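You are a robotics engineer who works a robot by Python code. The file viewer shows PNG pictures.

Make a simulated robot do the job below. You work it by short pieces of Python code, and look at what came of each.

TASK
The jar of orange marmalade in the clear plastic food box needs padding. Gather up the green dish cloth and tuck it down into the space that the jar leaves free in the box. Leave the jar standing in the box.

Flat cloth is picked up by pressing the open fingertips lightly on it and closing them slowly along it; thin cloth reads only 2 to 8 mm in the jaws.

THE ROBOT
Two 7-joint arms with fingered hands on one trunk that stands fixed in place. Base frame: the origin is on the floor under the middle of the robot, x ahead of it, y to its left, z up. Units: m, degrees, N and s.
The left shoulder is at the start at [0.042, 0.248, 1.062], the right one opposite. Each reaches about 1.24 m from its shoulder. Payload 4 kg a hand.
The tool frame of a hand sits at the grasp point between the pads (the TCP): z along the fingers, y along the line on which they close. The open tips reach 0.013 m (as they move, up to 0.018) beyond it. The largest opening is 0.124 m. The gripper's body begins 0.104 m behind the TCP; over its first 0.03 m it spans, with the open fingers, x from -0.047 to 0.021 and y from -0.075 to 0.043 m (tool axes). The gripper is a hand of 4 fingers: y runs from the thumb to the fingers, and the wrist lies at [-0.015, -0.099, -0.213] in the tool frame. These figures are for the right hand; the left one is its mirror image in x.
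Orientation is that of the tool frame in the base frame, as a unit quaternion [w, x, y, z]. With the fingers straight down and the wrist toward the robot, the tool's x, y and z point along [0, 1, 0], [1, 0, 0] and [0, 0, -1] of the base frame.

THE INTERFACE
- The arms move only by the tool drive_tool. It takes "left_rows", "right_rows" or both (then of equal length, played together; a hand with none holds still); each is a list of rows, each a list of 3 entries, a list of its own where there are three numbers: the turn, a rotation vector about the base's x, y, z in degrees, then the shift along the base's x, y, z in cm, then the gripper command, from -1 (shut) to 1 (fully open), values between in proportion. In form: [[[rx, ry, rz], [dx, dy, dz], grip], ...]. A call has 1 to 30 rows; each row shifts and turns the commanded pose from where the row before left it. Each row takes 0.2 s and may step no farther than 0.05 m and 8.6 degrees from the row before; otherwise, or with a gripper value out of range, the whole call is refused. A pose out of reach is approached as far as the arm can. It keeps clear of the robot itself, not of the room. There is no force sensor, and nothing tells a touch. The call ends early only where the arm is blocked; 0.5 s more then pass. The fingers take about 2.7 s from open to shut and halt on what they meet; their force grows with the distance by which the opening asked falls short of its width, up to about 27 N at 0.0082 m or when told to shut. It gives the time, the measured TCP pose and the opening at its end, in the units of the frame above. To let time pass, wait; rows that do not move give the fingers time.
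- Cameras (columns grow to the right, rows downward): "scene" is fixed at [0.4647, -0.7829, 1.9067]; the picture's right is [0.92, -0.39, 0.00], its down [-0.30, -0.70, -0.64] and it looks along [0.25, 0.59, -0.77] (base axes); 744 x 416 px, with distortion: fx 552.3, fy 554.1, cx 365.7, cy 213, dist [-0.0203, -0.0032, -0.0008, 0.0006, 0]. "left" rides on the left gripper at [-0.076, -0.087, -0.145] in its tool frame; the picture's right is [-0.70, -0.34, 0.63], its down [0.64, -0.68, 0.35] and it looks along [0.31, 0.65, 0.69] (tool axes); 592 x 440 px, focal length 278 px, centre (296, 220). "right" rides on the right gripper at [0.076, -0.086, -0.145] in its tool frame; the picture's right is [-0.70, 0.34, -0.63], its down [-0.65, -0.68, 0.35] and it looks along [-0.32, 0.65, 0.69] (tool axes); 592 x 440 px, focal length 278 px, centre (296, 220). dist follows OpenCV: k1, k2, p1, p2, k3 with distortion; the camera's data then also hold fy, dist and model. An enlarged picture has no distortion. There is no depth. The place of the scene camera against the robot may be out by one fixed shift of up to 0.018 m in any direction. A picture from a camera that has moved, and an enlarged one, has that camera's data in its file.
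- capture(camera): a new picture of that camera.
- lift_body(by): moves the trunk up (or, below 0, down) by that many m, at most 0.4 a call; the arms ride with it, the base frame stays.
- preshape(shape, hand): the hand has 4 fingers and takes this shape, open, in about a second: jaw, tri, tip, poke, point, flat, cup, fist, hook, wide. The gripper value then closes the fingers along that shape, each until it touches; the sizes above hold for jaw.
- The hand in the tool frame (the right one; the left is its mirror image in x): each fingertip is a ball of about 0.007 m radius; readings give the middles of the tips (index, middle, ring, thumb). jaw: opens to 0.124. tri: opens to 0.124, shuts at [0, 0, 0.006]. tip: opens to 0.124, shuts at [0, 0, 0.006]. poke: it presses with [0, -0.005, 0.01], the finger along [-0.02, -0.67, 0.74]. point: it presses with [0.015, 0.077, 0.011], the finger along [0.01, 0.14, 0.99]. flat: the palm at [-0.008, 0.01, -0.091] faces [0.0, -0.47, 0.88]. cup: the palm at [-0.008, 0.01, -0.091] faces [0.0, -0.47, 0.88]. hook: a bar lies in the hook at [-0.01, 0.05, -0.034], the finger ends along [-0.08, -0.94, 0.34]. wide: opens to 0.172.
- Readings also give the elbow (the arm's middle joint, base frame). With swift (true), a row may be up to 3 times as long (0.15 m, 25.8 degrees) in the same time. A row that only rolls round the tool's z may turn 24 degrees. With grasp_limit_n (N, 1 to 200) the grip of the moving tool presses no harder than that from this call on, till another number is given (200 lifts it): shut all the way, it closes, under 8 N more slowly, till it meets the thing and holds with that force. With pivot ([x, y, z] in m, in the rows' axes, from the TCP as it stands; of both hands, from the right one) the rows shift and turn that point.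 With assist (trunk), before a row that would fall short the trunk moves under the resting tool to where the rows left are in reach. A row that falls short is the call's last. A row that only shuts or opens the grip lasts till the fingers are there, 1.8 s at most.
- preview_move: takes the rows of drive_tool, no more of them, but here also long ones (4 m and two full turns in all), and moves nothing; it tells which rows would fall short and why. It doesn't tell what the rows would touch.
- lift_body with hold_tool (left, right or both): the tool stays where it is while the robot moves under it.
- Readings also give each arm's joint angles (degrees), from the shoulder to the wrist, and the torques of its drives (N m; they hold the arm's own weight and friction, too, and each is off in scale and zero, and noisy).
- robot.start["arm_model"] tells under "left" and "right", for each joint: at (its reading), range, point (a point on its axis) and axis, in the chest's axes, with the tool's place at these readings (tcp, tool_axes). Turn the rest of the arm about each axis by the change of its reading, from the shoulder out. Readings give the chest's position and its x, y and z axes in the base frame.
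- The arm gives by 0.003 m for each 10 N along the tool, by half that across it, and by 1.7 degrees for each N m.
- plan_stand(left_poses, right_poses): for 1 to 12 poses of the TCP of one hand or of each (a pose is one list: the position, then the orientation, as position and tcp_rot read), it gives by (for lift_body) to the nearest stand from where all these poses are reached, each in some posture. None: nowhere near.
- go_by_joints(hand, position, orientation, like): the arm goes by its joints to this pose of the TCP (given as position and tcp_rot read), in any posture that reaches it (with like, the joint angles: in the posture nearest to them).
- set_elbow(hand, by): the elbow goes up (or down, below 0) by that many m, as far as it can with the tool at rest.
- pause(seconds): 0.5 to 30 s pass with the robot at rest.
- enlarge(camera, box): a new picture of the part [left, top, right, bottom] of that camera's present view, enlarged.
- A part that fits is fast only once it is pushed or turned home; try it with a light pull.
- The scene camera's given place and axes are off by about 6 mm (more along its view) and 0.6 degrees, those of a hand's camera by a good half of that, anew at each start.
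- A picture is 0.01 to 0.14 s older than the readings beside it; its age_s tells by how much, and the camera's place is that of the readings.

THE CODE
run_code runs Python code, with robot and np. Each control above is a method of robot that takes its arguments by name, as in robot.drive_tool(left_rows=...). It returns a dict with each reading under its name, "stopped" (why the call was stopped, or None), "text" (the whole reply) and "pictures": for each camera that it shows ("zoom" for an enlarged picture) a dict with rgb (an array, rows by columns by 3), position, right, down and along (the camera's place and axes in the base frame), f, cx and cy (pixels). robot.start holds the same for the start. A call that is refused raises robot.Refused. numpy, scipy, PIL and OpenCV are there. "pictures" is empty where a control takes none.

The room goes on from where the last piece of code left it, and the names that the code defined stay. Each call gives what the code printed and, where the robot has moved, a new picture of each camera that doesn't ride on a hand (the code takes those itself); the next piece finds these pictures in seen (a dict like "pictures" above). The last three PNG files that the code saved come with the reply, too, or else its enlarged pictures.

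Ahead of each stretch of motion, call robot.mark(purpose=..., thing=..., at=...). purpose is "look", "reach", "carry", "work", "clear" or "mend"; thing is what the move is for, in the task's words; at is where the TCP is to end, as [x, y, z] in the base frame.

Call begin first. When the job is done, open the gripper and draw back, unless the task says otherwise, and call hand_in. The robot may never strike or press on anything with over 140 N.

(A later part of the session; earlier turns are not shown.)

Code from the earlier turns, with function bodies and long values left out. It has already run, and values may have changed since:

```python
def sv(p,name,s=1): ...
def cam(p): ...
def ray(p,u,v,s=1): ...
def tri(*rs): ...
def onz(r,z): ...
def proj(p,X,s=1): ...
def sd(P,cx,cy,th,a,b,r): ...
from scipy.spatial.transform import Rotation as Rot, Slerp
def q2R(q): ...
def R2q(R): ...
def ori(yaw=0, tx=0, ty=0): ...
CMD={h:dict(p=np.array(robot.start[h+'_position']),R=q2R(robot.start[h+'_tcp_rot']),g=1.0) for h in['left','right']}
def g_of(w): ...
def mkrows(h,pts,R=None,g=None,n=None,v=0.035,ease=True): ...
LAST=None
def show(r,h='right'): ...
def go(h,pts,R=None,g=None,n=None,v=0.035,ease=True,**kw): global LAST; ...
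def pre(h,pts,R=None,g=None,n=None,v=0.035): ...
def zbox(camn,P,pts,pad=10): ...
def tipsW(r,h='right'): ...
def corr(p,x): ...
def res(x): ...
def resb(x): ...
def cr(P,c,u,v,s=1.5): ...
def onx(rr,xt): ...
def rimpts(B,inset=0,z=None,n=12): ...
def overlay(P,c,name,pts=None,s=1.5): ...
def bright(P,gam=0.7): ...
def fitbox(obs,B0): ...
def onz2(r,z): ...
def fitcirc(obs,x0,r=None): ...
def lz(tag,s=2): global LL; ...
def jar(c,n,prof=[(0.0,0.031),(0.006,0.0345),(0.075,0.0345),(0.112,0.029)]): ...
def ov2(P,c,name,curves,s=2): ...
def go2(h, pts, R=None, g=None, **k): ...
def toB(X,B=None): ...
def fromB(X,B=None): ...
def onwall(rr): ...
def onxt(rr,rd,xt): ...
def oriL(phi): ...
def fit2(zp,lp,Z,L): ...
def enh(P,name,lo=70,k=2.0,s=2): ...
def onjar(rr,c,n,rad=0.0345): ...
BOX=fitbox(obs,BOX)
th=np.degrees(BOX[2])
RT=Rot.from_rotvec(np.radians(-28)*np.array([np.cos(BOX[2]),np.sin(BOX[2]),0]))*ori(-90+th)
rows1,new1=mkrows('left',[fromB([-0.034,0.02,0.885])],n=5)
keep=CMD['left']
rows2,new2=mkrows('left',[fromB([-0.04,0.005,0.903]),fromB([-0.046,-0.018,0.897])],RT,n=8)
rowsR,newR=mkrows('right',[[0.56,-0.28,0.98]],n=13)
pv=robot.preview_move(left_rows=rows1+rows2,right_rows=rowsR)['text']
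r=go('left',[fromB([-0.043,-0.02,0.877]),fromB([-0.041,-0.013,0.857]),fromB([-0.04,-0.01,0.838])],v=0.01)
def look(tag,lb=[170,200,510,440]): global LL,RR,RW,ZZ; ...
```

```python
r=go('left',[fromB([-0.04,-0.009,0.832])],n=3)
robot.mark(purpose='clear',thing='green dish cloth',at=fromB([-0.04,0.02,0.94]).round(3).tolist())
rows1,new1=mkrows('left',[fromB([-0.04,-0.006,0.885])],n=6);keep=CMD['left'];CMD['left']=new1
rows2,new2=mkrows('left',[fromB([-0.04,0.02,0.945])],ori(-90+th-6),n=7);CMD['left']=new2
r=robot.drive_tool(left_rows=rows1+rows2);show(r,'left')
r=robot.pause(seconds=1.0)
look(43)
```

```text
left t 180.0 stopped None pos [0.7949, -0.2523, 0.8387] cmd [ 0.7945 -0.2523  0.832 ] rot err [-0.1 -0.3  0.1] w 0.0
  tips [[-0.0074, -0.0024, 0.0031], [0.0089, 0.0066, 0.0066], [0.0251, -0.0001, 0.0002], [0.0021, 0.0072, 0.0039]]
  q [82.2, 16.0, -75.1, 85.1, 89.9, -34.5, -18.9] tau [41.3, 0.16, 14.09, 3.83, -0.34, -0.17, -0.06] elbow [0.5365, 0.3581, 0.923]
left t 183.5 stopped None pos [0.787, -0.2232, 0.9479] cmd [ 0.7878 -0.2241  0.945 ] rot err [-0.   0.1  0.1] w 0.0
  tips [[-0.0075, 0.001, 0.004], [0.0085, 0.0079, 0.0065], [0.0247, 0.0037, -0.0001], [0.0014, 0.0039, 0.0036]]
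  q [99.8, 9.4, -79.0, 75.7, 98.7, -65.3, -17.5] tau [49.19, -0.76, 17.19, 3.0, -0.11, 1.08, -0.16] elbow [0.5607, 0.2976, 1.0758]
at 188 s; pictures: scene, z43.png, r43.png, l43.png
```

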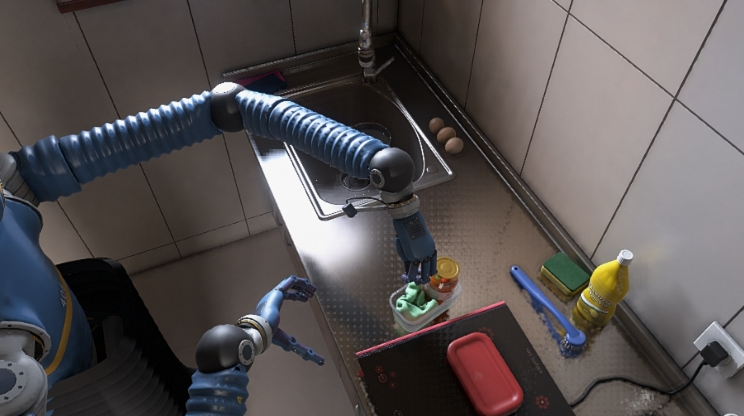

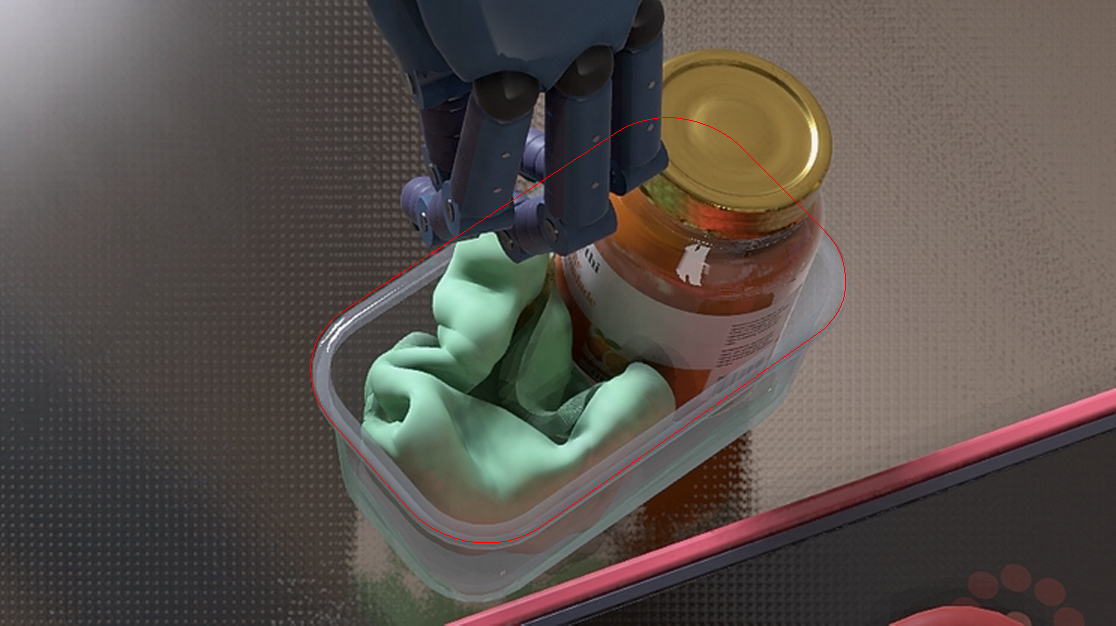

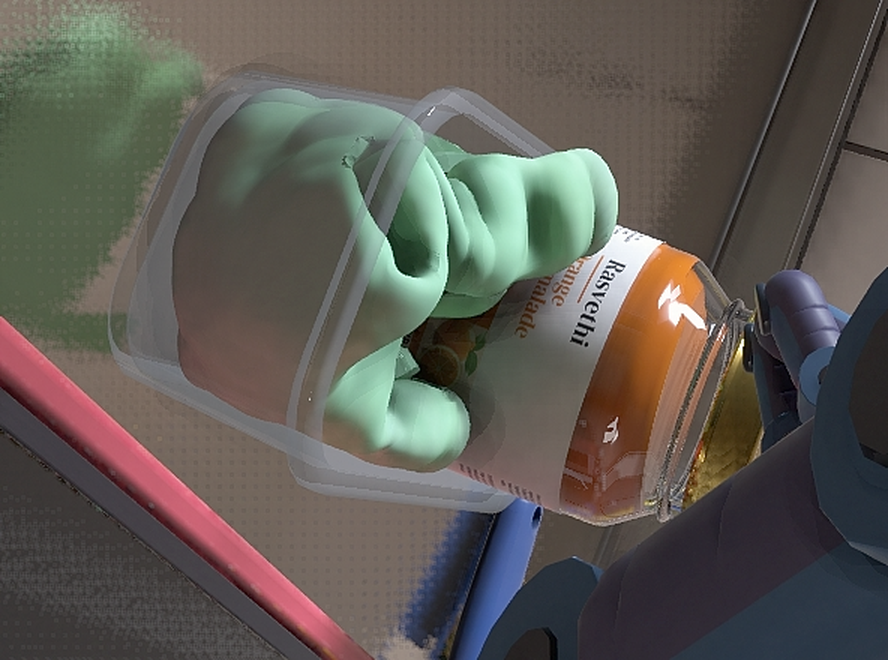

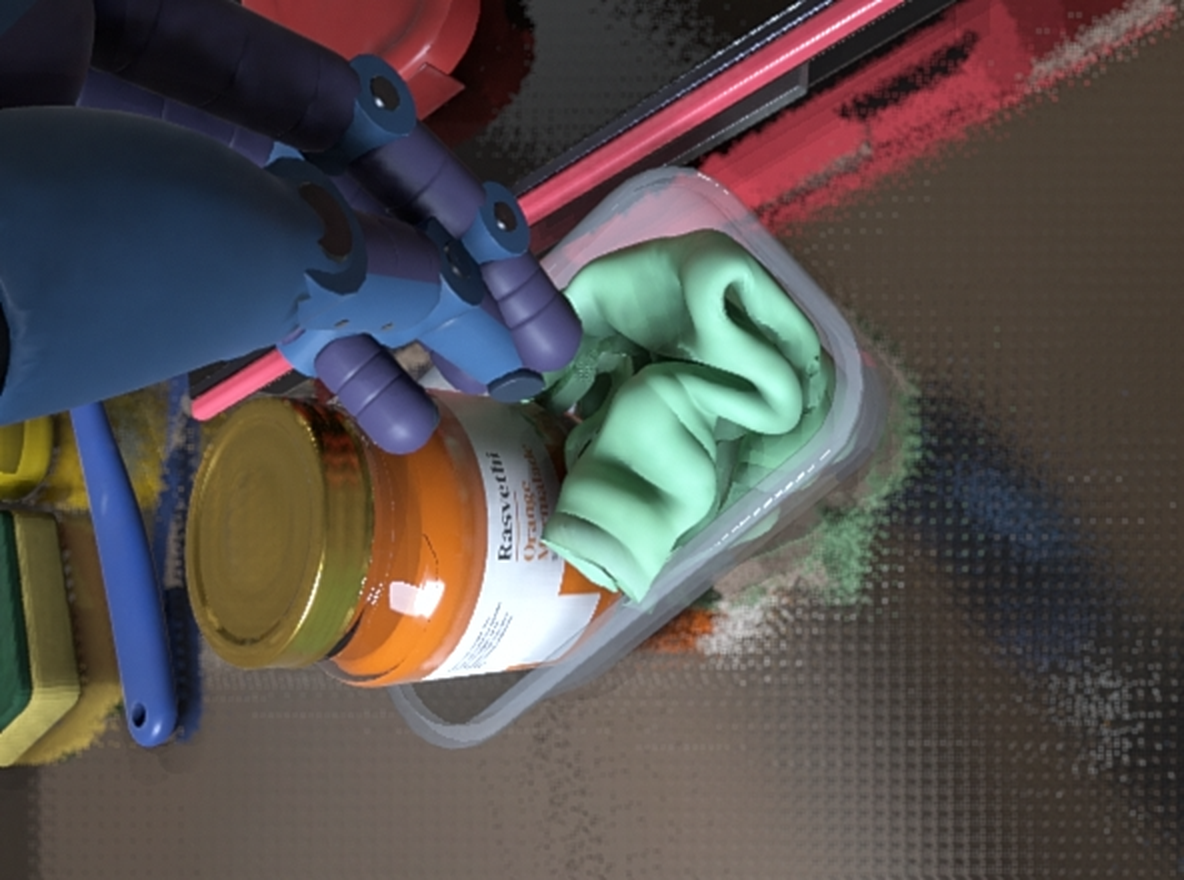

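```python
print(BOX, th, CMD)
look('44')
```

```text
[ 0.83132643 -0.2341635   0.23655228  0.08163269  0.04589663  0.02739312
  0.85762175] 13.553447150335048 {'left': {'p': array([ 0.78775331, -0.22409456,  0.945     ]), 'R': Rotation.from_matrix(array([[ 0.99132267,  0.13145098,  0.        ],
                            [ 0.13145098, -0.99132267,  0.        ],
                            [ 0.        ,  0.        , -1.        ]])), 'g': -1}, 'right': {'p': array([ 0.56, -0.28,  0.98]), 'R': Rotation.from_matrix(array([[-6.99683517e-01,  1.44519727e-01,  6.99683517e-01],
                            [ 1.02190879e-01,  9.89501919e-01, -1.02190879e-01],
                            [-7.07106781e-01,  1.80411242e-16, -7.07106781e-01]])), 'g': 1.0}}
at 192 s; pictures: z44.png, r44.png, l44.png
```

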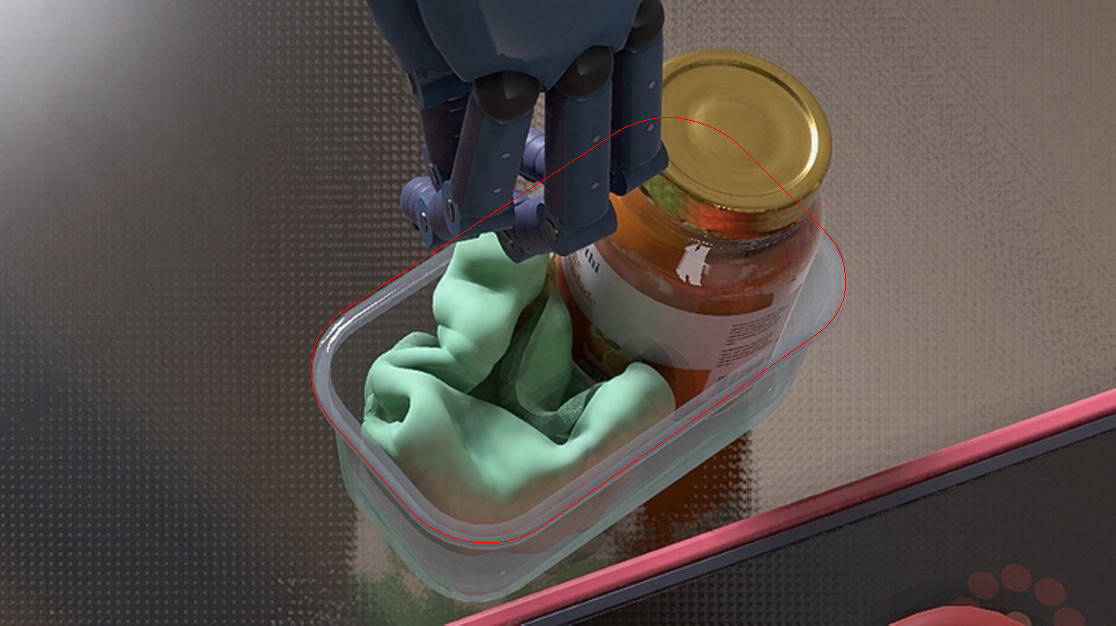

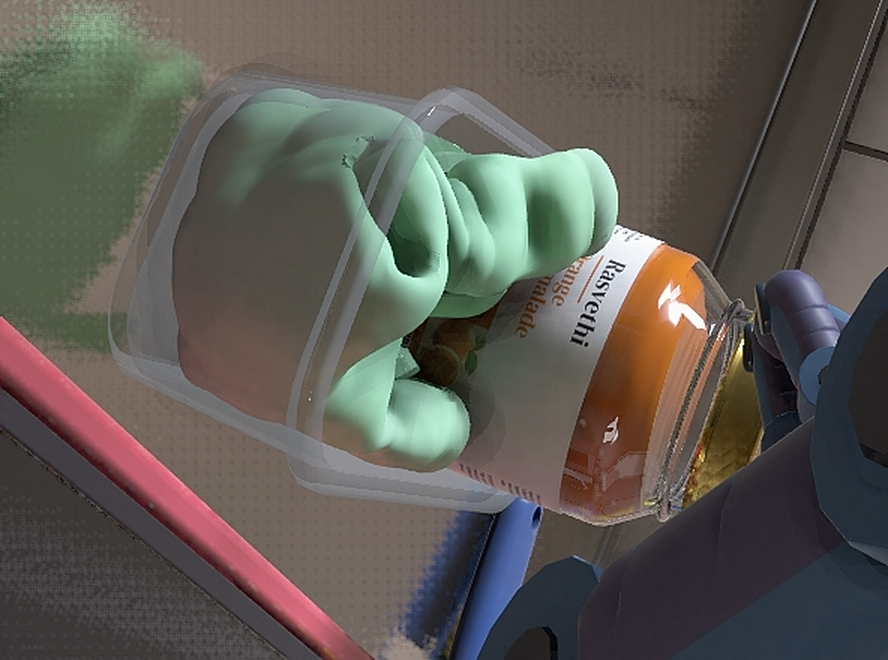

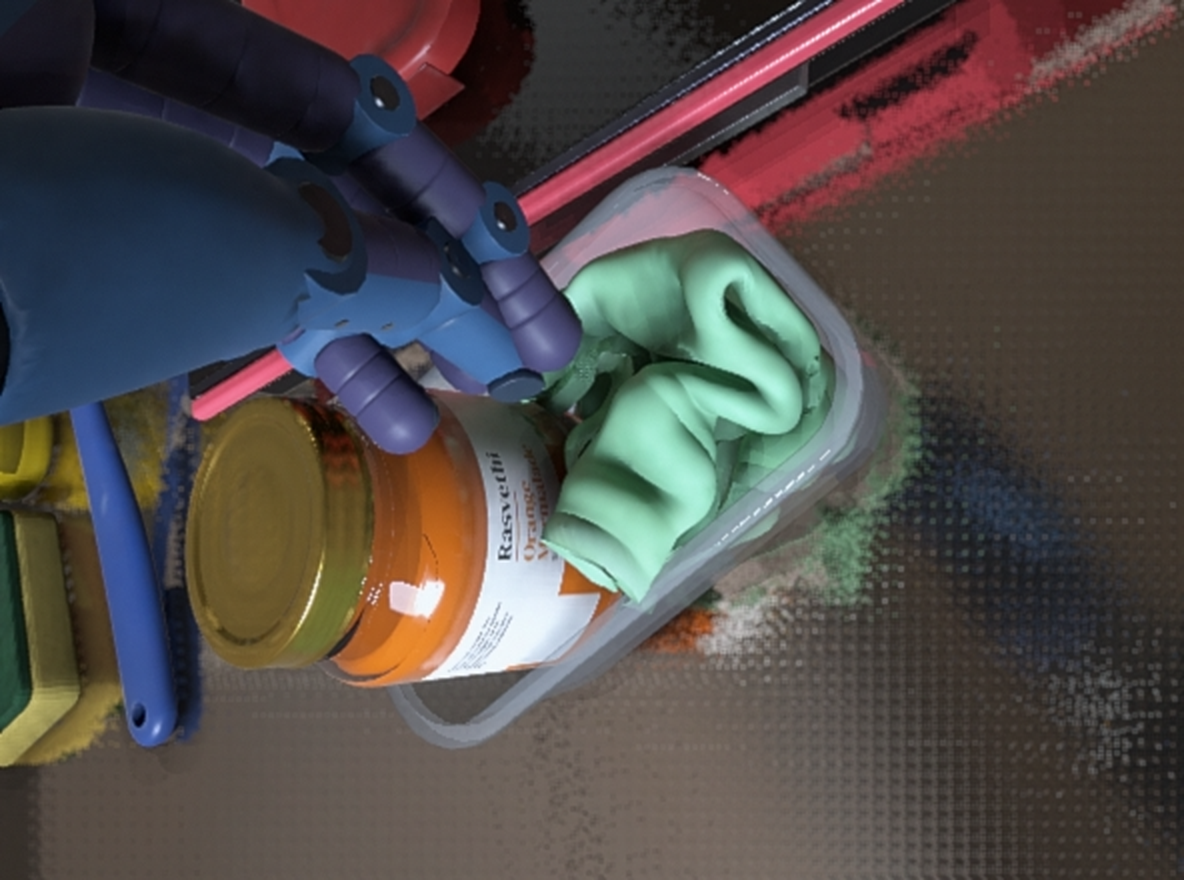

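```python
for (ru,rv),(lu,lv) in [((598,152),(638,600)),((610,230),(545,540)),((616,190),(590,575)),((527,200),(650,500)),((445,270),(740,290)),((468,425),(575,290))]:
    X,e=tri(cr(RR,'r',ru,rv,1.5),cr(LL,'l',lu,lv,2))
    print(X,toB(X).round(4),e)
for (su,sv_),(lu,lv) in [((490,235),(638,600)),((550,255),(545,540))]:
    X,e=tri(cr(ZZ,'s',su,sv_,1.5),cr(LL,'l',lu,lv,2))
    print('s',X,toB(X).round(4),e)
```

```text
[ 0.8125 -0.1893  0.8777] [-0.0078  0.048   0.8777] [0.0007, 0.0007]
[ 0.8249 -0.2052  0.8857] [5.000e-04 2.970e-02 8.857e-01] [0.0013, 0.0013]
[ 0.818  -0.196   0.8845] [-0.004   0.0402  0.8845] [0.0001, 0.0001]
[ 0.8052 -0.209   0.8687] [-0.0195  0.0306  0.8687] [0.0003, 0.0003]
[ 0.762  -0.2421  0.8743] [-0.0693  0.0085  0.8743] [0.0015, 0.0015]
[ 0.8002 -0.2623  0.8789] [-0.0369 -0.0201  0.8789] [0.0019, 0.0019]
s [ 0.823  -0.193   0.8538] [0.0016 0.042  0.8538] [0.0015, 0.0015]
s [ 0.8342 -0.2122  0.8658] [0.0079 0.0207 0.8658] [0.0034, 0.0034]
at 192 s; pictures: none, as the robot has not moved
```

```python
import os,glob
from PIL import Image
print(os.getcwd(), sorted(glob.glob('*4[0-4]*.png')), sorted(glob.glob('*3[6-9]*.png')))
ims=[Image.open(f'r{t}.png').convert('RGB').resize((666,495)) for t in ('40','41','42','43') if os.path.exists(f'r{t}.png')]
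W=Image.new('RGB',(1332,990))
for i,im in enumerate(ims): W.paste(im,((i%2)*666,(i//2)*495))
W.save('cmp_r.png')
ims=[Image.open(f'z{t}.png').convert('RGB').resize((744,418)) for t in ('40','41','42','43') if os.path.exists(f'z{t}.png')]
W=Image.new('RGB',(1488,836))
for i,im in enumerate(ims): W.paste(im,((i%2)*744,(i//2)*418))
W.save('cmp_z.png')
```

```text
/workdir/runs/start0 ['l40.png', 'l41.png', 'l42.png', 'l43.png', 'l44.png', 'r40.png', 'r41.png', 'r42.png', 'r43.png', 'r44.png', 'z40.png', 'z41.png', 'z42.png', 'z43.png', 'z44.png'] ['l36.png', 'l37.png', 'l38.png', 'l39.png', 'r36.png', 'r37.png', 'r38.png', 'r39.png', 'z36.png', 'z37.png', 'z38.png', 'z39.png']
at 192 s; pictures: cmp_r.png, cmp_z.png
```

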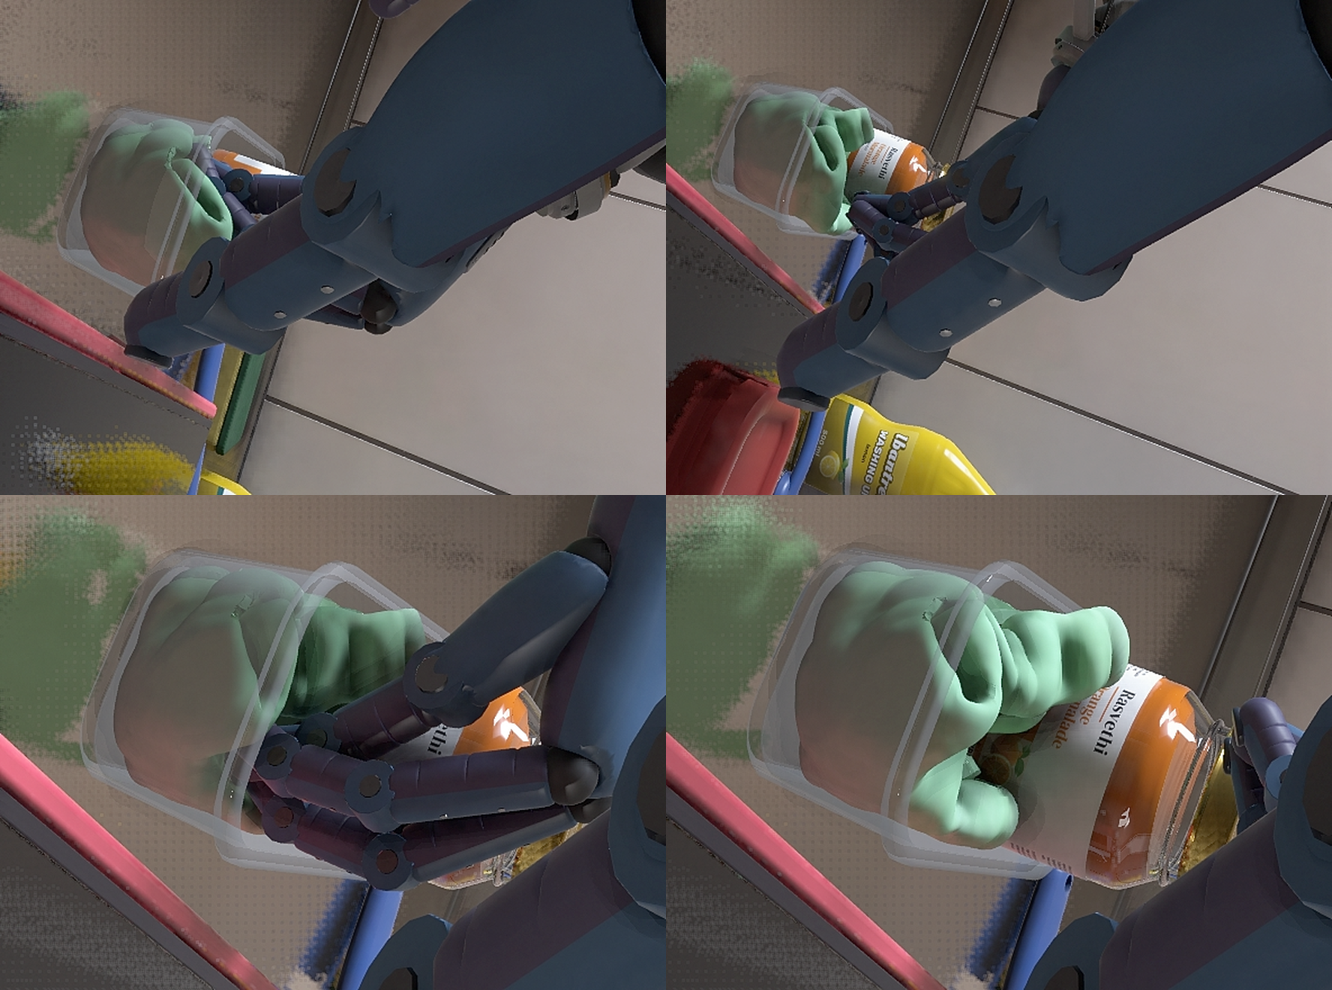

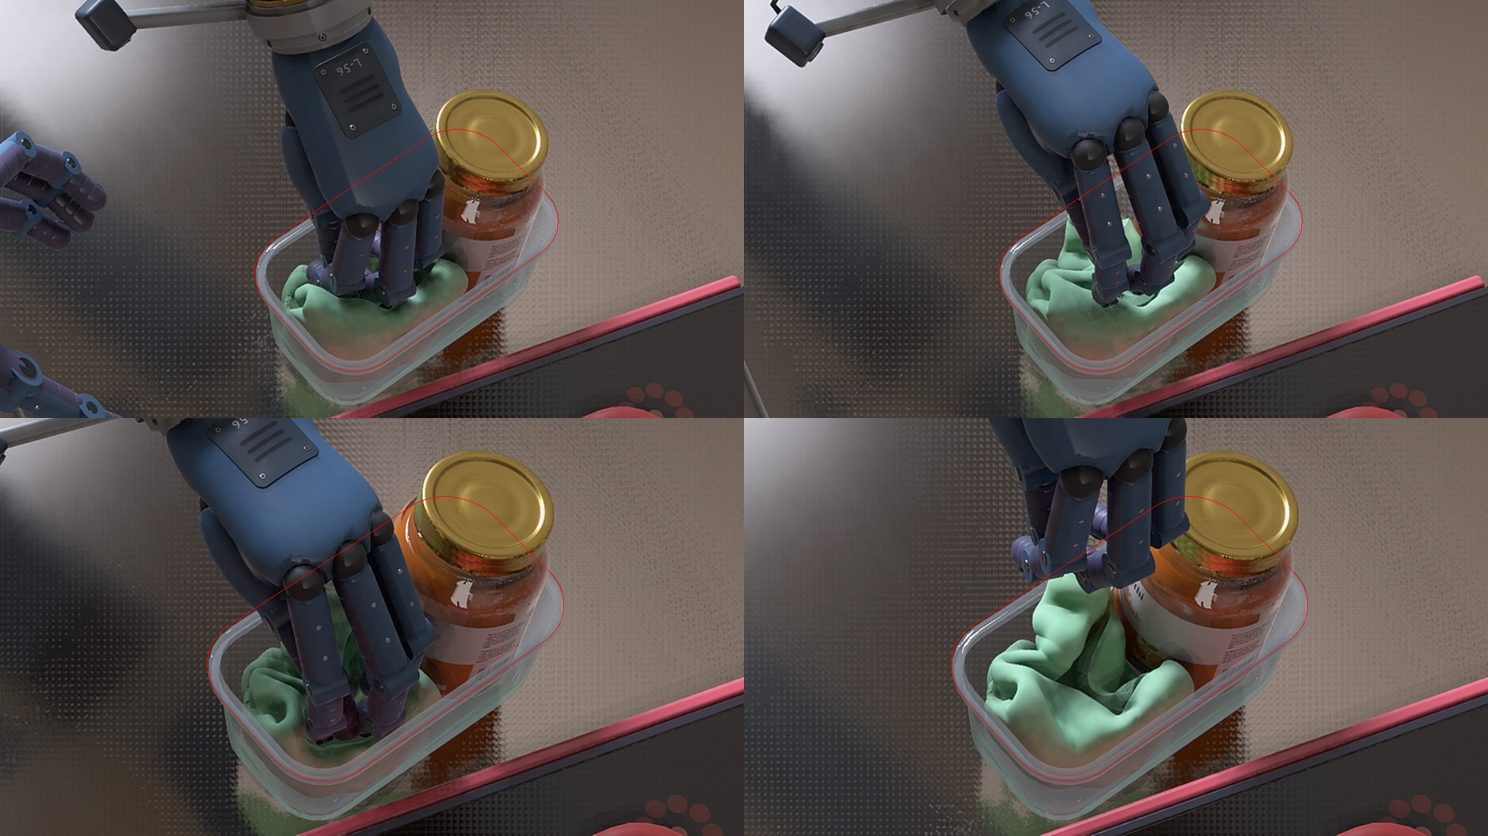

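```python
import cv2
L2=robot.enlarge(camera='left',box=[300,255,430,352])['pictures']['zoom']; sv(L2,'l45.png',2)
R2=robot.enlarge(camera='right',box=[195,262,275,330])['pictures']['zoom']; sv(bright(R2,0.8),'r45.png',2)
Z2=robot.enlarge(camera='scene',box=[395,272,445,327])['pictures']['zoom']; sv(bright(Z2,0.85),'z45.png',2)
for P in (L2,R2,Z2): print(P['rgb'].shape,P['position'])
```

```text
(440, 592, 3) [ 0.7005 -0.1482  1.0936]
(440, 592, 3) [ 0.3913 -0.3409  1.0312]
(417, 744, 3) [ 0.4647 -0.7829  1.9067]
at 196 s; pictures: l45.png, r45.png, z45.png
```

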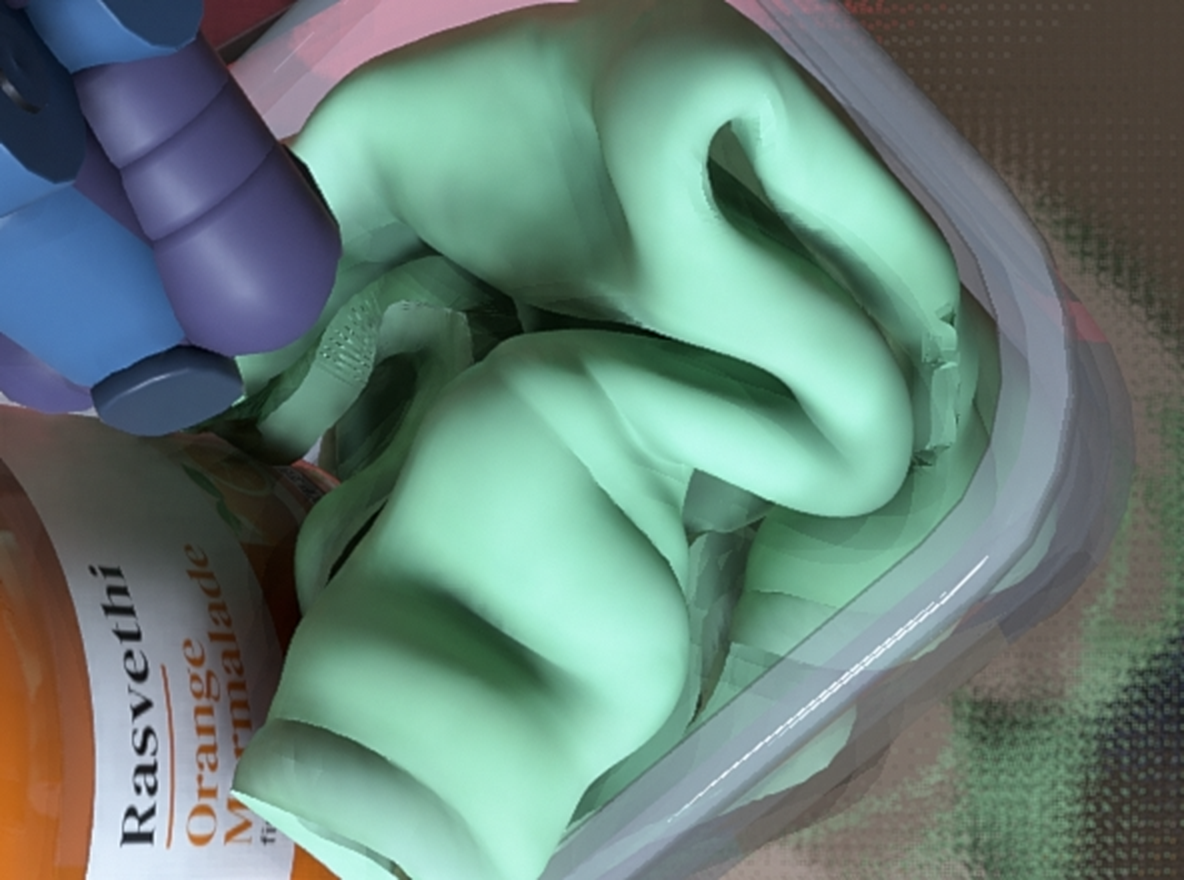

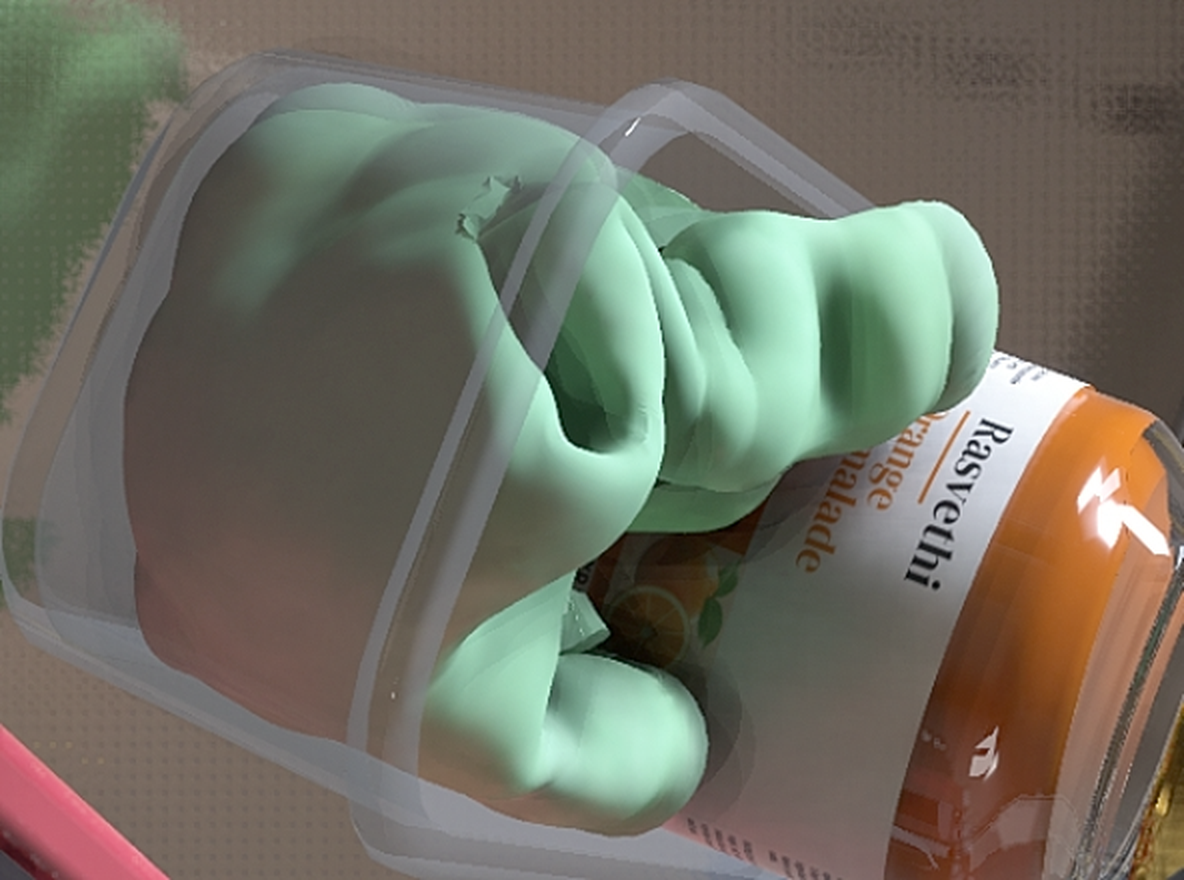

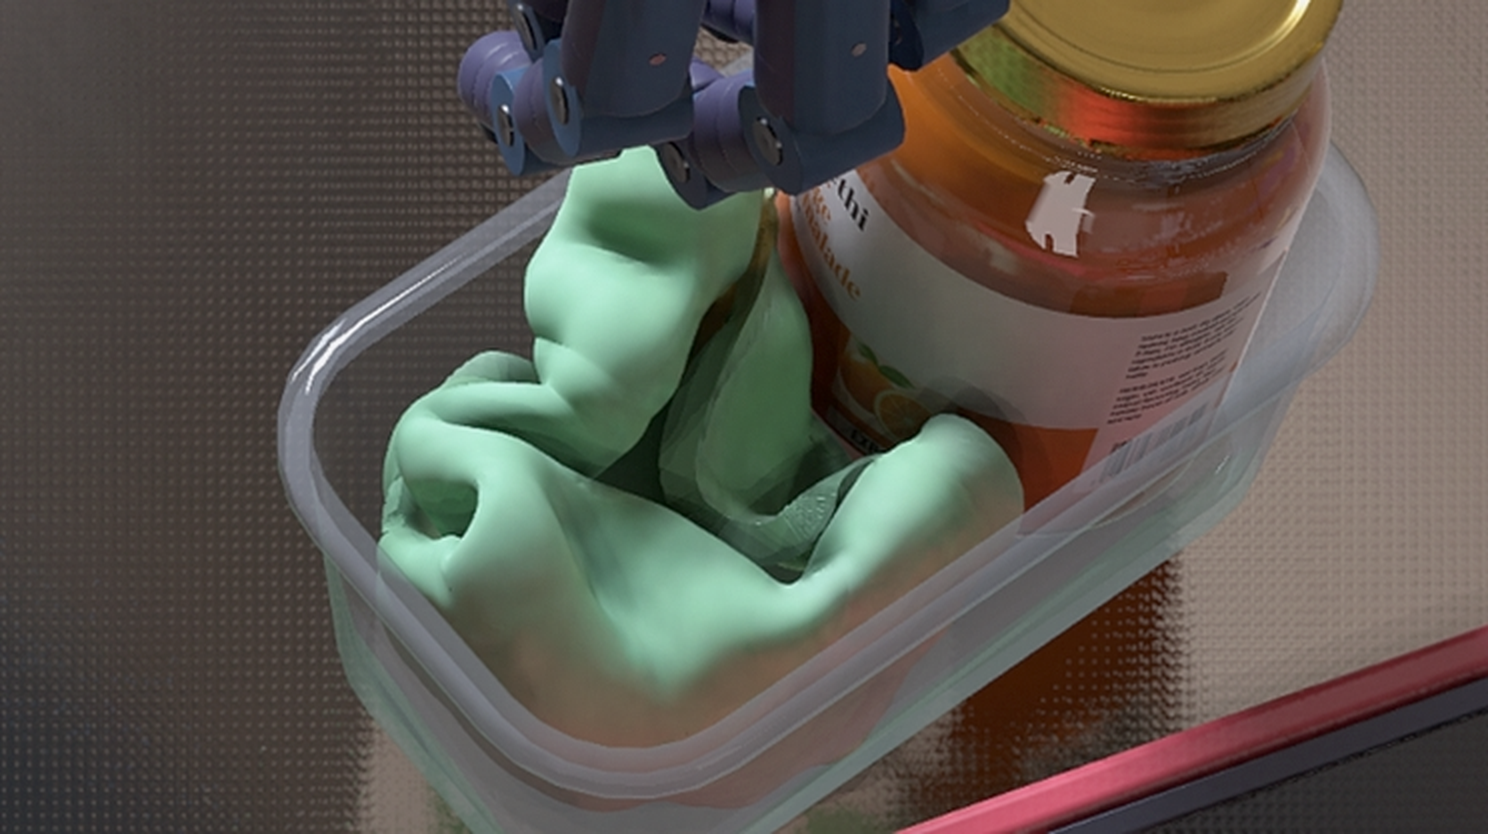

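```python
def T(*obs):
    rs=[cr({'l':L2,'r':R2,'s':Z2}[c],c,u,v,2) for c,u,v in obs]
    X,e=tri(*rs); print(toB(X).round(4),e)
T(('l',935,345),('r',470,228))
T(('l',925,460),('r',515,183))
T(('l',735,125),('r',600,450),('s',470,525))
T(('l',720,125),('r',620,450))
T(('l',560,680),('r',830,290),('s',590,215))
T(('l',690,470),('r',668,258),('s',540,380))
T(('l',345,340),('s',810,510))
T(('l',235,793),('r',985,370))
T(('l',270,722),('r',945,405))
T(('r',700,730),('s',965,425))
T(('r',540,775),('s',790,590))
T(('l',830,440),('s',430,420))
# overlay: rim in L2, R2
ov2(L2,'l','l45o.png',[rimpts(BOX)],2); ov2(bright(R2,0.8),'r','r45o.png',[rimpts(BOX)],2)
```

```text
[-0.0649  0.023   0.8427] [0.0001, 0.0001]
[-0.0568  0.0301  0.842 ] [0.0002, 0.0002]
[-0.0672  0.0036  0.867 ] [0.0014, 0.0013, 0.0017]
[-0.0678  0.0051  0.8705] [0.0002, 0.0002]
[-0.022   0.0317  0.8694] [0.0022, 0.001, 0.0017]
[-0.04    0.0232  0.8557] [0.0022, 0.005, 0.004]
[-0.0164 -0.0171  0.8466] [0.0005, 0.0005]
[0.0012 0.029  0.886 ] [0.0009, 0.0009]
[-0.0034  0.024   0.8833] [0.0002, 0.0002]
[ 0.0037 -0.024   0.8632] [0.0024, 0.0024]
[-0.0343 -0.031   0.8614] [0.0003, 0.0003]
[-0.0531  0.0261  0.8502] [0.0003, 0.0003]
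at 196 s; pictures: l45o.png, r45o.png
```

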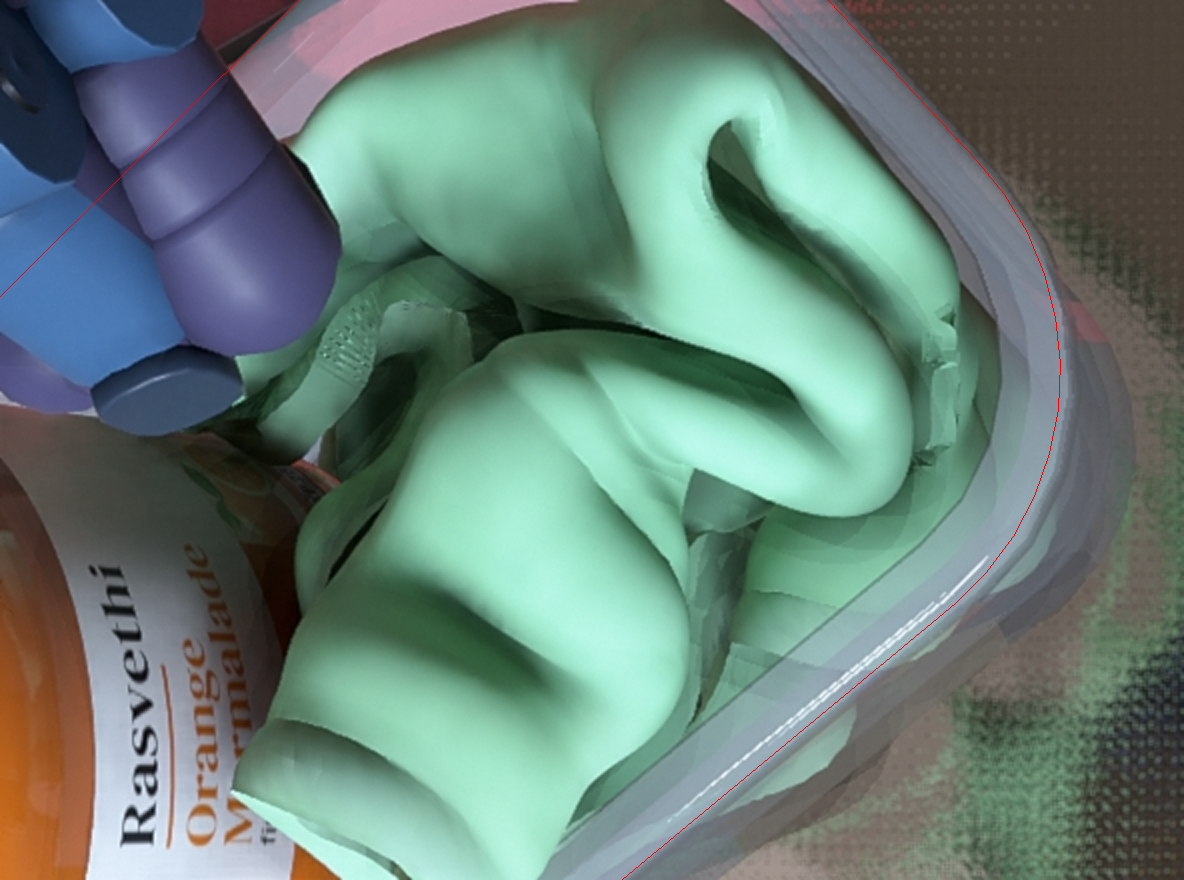

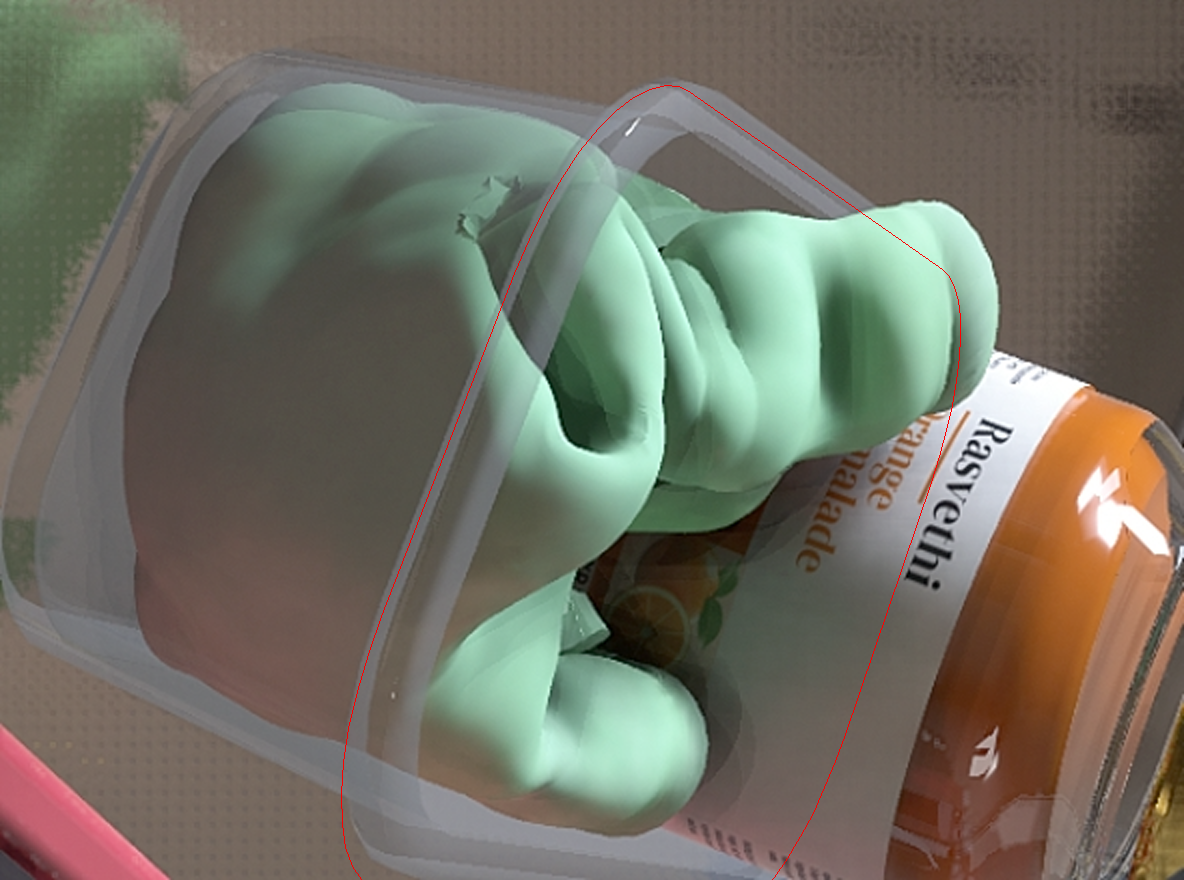

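```python
c=CMD['left']
tcp=np.array(LAST['left_position']);Rl=q2R(LAST['left_tcp_rot'])
print(tcp,toB(tcp),[toB(p).round(4) for p in tipsW(LAST,'left')])
for (lu,lv),(su,sv_) in [((503,213),(505,122)),((383,92),(560,100))]:
    X,e=tri(cr(LL,'l',lu,lv,2),cr(Z2,'s',su,sv_,2)); print(Rl.inv().apply(X-tcp).round(4),e)
# jar near face: letters
T(('l',105,835),('r',995,428))   # R of Rasvethi
T(('l',105,570),('r',915,588),('s',862,222))  # last i
T(('l',200,555),('r',808,570),('s',853,293))
print({k:v for k,v in LAST.items() if 'left' in k})
```

```text
[ 0.7949 -0.2523  0.8387] [-0.03966234 -0.00909481  0.8387    ] [array([-0.047 , -0.0085,  0.8348]), array([-0.0307, -0.018 ,  0.836 ]), array([-0.0146, -0.009 ,  0.8386]), array([-0.0375, -0.0173,  0.8387])]
[-0.0209  0.0409 -0.1137] [0.0, 0.0]
[-0.0251  0.067  -0.1311] [0.0003, 0.0003]
[0.0156 0.0236 0.8853] [0.0009, 0.0009]
[0.0042 0.0015 0.8837] [0.0009, 0.0014, 0.0017]
[ 1.900e-03 -4.000e-04  8.697e-01] [0.0015, 0.0018, 0.002]
{'left_position': [0.7949, -0.2523, 0.8387], 'left_tcp_rot': [0.241, 0.963, 0.115, 0.031], 'left_width': 0.0, 'left_shape': 'jaw', 'left_fingertips': [[-0.0074, -0.0024, 0.0031], [0.0089, 0.0066, 0.0066], [0.0251, -0.0001, 0.0002], [0.0021, 0.0072, 0.0039]], 'left_joint angles': [82.2, 16.0, -75.1, 85.1, 89.9, -34.5, -18.9], 'left_joint torques': [41.3, 0.16, 14.09, 3.83, -0.34, -0.17, -0.06], 'left_elbow': [0.5365, 0.3581, 0.923], "left joints allow a turn about the tool's z of": [150.0, -180.0], 'trunk travel left (down, up)': [-0.225, 0.253]}
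at 196 s; pictures: none, as the robot has not moved
```

```python
tcp=np.array([0.787,-0.223,0.948]);Rl=CMD['left']['R']
K=[]
for (lu,lv),(su,sv_) in [((503,213),(505,122)),((383,92),(560,100))]:
    X,e=tri(cr(LL,'l',lu,lv,2),cr(Z2,'s',su,sv_,2)); K.append(Rl.inv().apply(X-tcp)); print(K[-1].round(4),e)
# clearance of ring finger to the jar along candidate path
jar=lambda z: np.array([0.038+(z-0.87)*0.085,-0.003])  # axis in box frame, radius 0.036
def clr(pB,R):
    p=fromB(pB); out=[]
    for q,rad in [([0.025,0.0,0.0],0.008),([0.026,0.02,-0.010],0.009),([0.028,0.045,-0.028],0.010),([0.028,0.05,-0.07],0.011)]:
        X=toB(p+R.apply(q)); rj=0.036 if X[2]<0.905 else 0.032
        out.append(round(float(np.linalg.norm(X[:2]-jar(X[2]))-rj-rad),4))
    return out
R0=ori(-90+th-6)
for pB in [(-0.033,0.022,0.834),(-0.03,0.055,0.89),(-0.031,0.03,0.872),(-0.034,0.015,0.855),(-0.034,0.012,0.828)]:
    print(pB,clr(pB,R0))
print(LAST['left_tcp_rot'], q2R(LAST['left_tcp_rot']).as_matrix().round(2), clr((-0.0397,-0.009,0.8387),q2R(LAST['left_tcp_rot'])))
```

```text
[-0.0192  0.0149 -0.0102] [0.0, 0.0]
[-0.0219  0.0301 -0.0378] [0.0003, 0.0003]
(-0.033, 0.022, 0.834) [0.0045, 0.0001, 0.0063, 0.0113]
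(-0.03, 0.055, 0.89) [0.0273, 0.0137, 0.008, 0.0103]
(-0.031, 0.03, 0.872) [0.0097, 0.0024, 0.0046, 0.0131]
(-0.034, 0.015, 0.855) [0.0044, 0.003, 0.0121, 0.0212]
(-0.034, 0.012, 0.828) [0.0013, 0.0011, 0.0118, 0.017]
[0.241, 0.963, 0.115, 0.031] [[ 0.97  0.21  0.12]
 [ 0.24 -0.86 -0.46]
 [ 0.    0.47 -0.88]] [0.0064, 0.009, 0.0145, 0.0142]
at 196 s; pictures: none, as the robot has not moved
```

```python
R0=ori(-90+th-6)
path=[(-0.034,0.045,0.915),(-0.031,0.052,0.888),(-0.031,0.030,0.865),(-0.035,0.012,0.848),(-0.037,0.006,0.826)]
for pB in path: print(pB,clr(pB,R0))
robot.mark(purpose='work',thing='green dish cloth',at=fromB(path[-1]).tolist())
r=go('left',[fromB(p) for p in path],R0,v=0.014)
print([toB(p).round(4) for p in tipsW(r,'left')], r['left_joint torques'])
look('46',lb=[200,215,470,415])
```

```text
(-0.034, 0.045, 0.915) [0.0282, 0.0177, 0.0131, 0.0163]
(-0.031, 0.052, 0.888) [0.0255, 0.0126, 0.0083, 0.0109]
(-0.031, 0.03, 0.865) [0.0092, 0.0018, 0.004, 0.0125]
(-0.035, 0.012, 0.848) [0.0039, 0.0038, 0.014, 0.0232]
(-0.037, 0.006, 0.826) [0.0028, 0.0052, 0.0176, 0.0229]
left t 200.4 stopped None pos [0.7937, -0.2371, 0.8369] cmd [ 0.794 -0.237  0.826] rot err [-0.2 -0.5  0.2] w 0.0
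  tips [[-0.0068, -0.0032, 0.0037], [0.0118, 0.0033, 0.0051], [0.0249, -0.0029, -0.0014], [0.0024, 0.007, 0.0039]]
  q [93.6, 8.4, -82.7, 74.6, 94.5, -59.0, -19.6] tau [35.83, -3.46, 7.03, 1.76, -0.34, 0.09, -0.13] elbow [0.562, 0.2865, 1.0202]
[array([-0.0437,  0.0098,  0.8331]), array([-0.0258,  0.0015,  0.8319]), array([-0.0122,  0.0064,  0.8385]), array([-0.0356, -0.0013,  0.8331])] [35.83, -3.46, 7.03, 1.76, -0.34, 0.09, -0.13]
at 203 s; pictures: scene, z46.png, r46.png, l46.png
```

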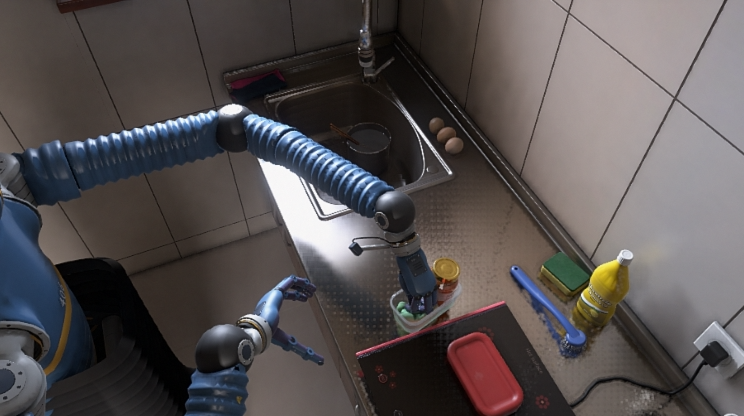

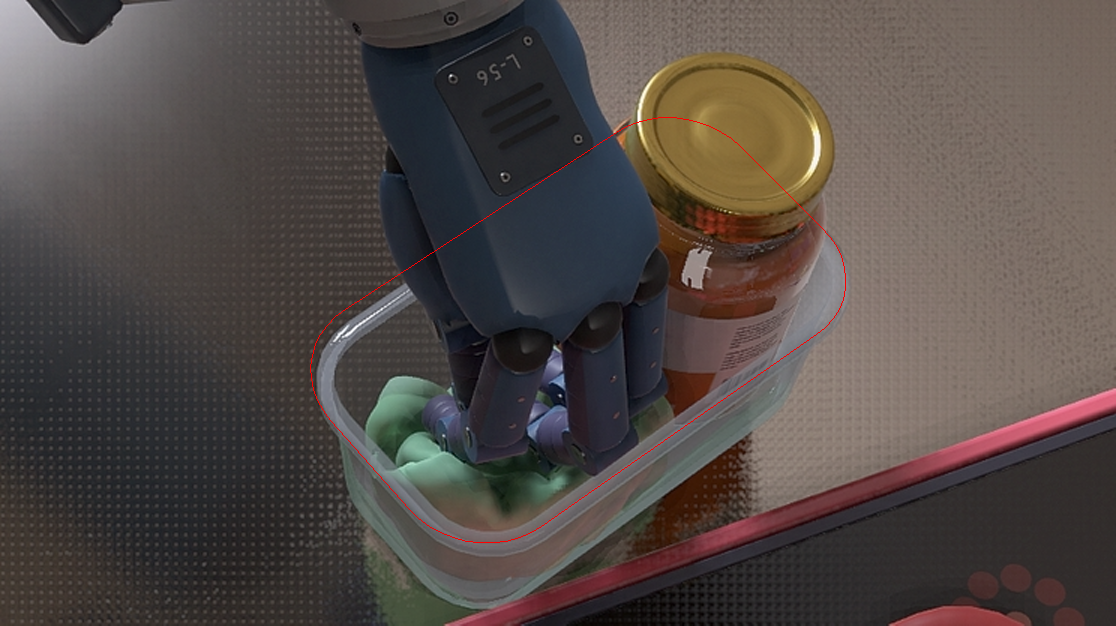

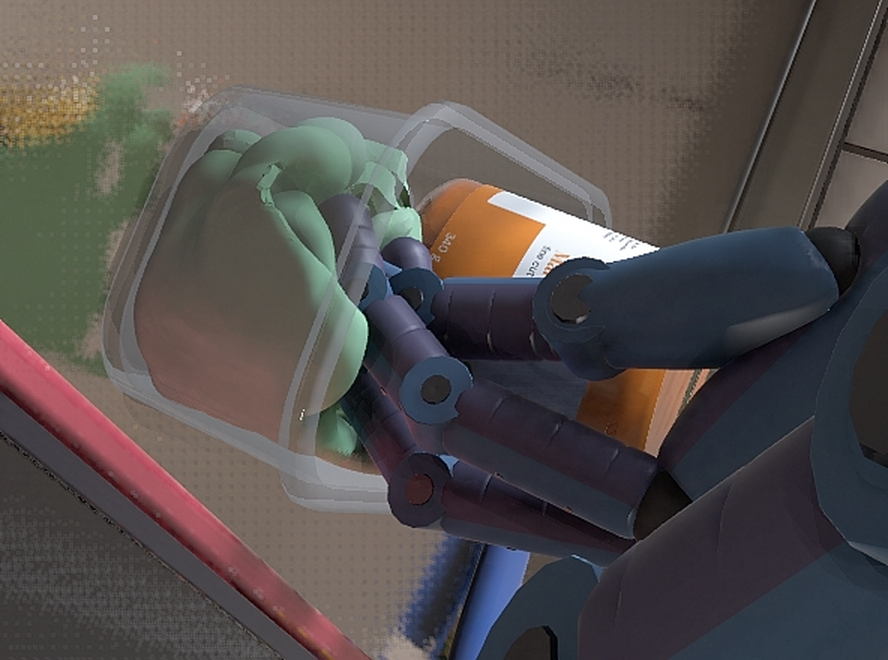

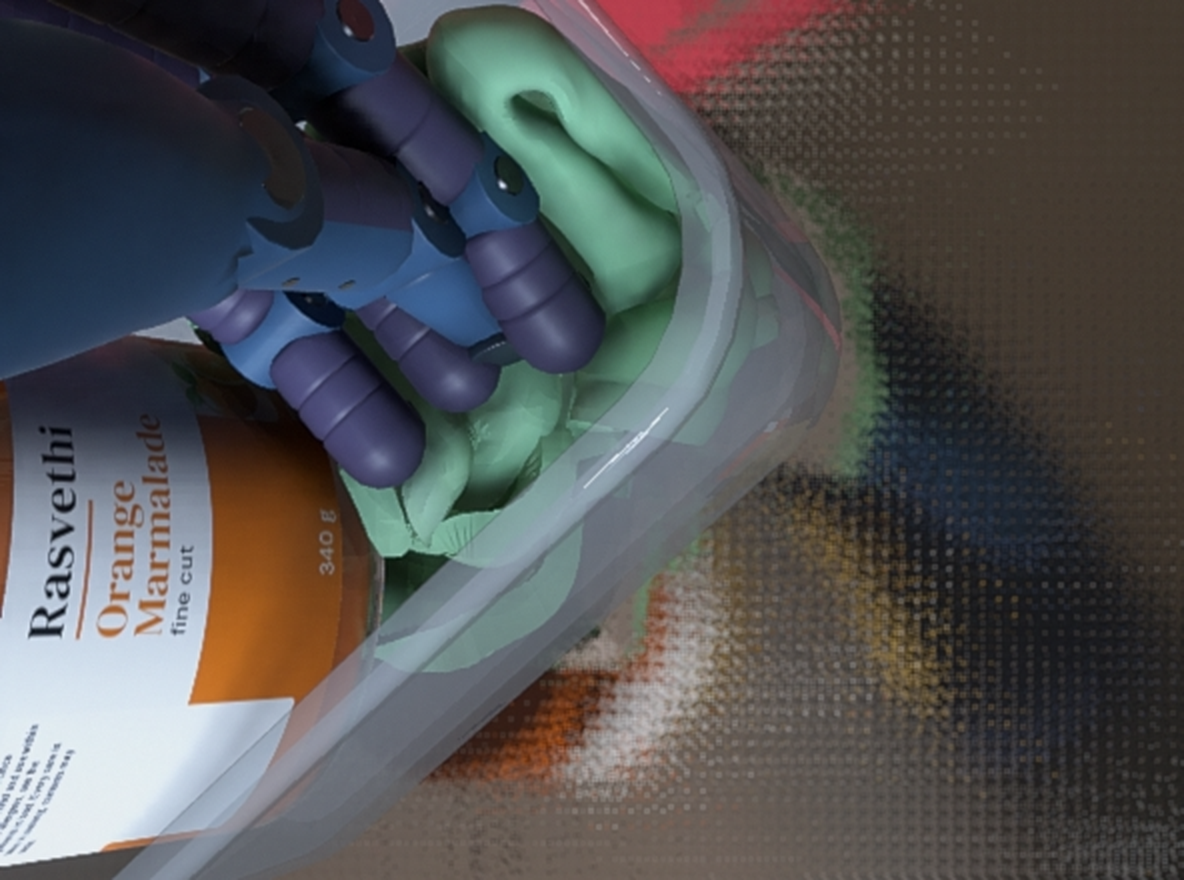

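```python
pe=fromB((-0.039,0.008,0.95))
robot.mark(purpose='clear',thing='green dish cloth',at=pe.tolist())
r=go('left',[fromB((-0.038,0.006,0.86)),pe],R0,v=0.012)
look('47',lb=[170,200,510,440])
```

```text
left t 207.4 stopped None pos [0.7924, -0.2355, 0.9515] cmd [ 0.7915 -0.2355  0.95  ] rot err [0.1 0.1 0. ] w 0.0
  tips [[-0.0082, 0.0017, 0.0051], [0.0091, 0.0046, 0.0061], [0.0249, 0.0026, -0.0003], [0.0, 0.0058, 0.0051]]
  q [99.9, 7.8, -78.6, 73.7, 98.5, -65.7, -18.0] tau [50.0, -2.13, 17.6, 2.03, 0.09, 1.1, -0.16] elbow [0.5601, 0.2833, 1.0812]
at 210 s; pictures: scene, z47.png, r47.png, l47.png
```

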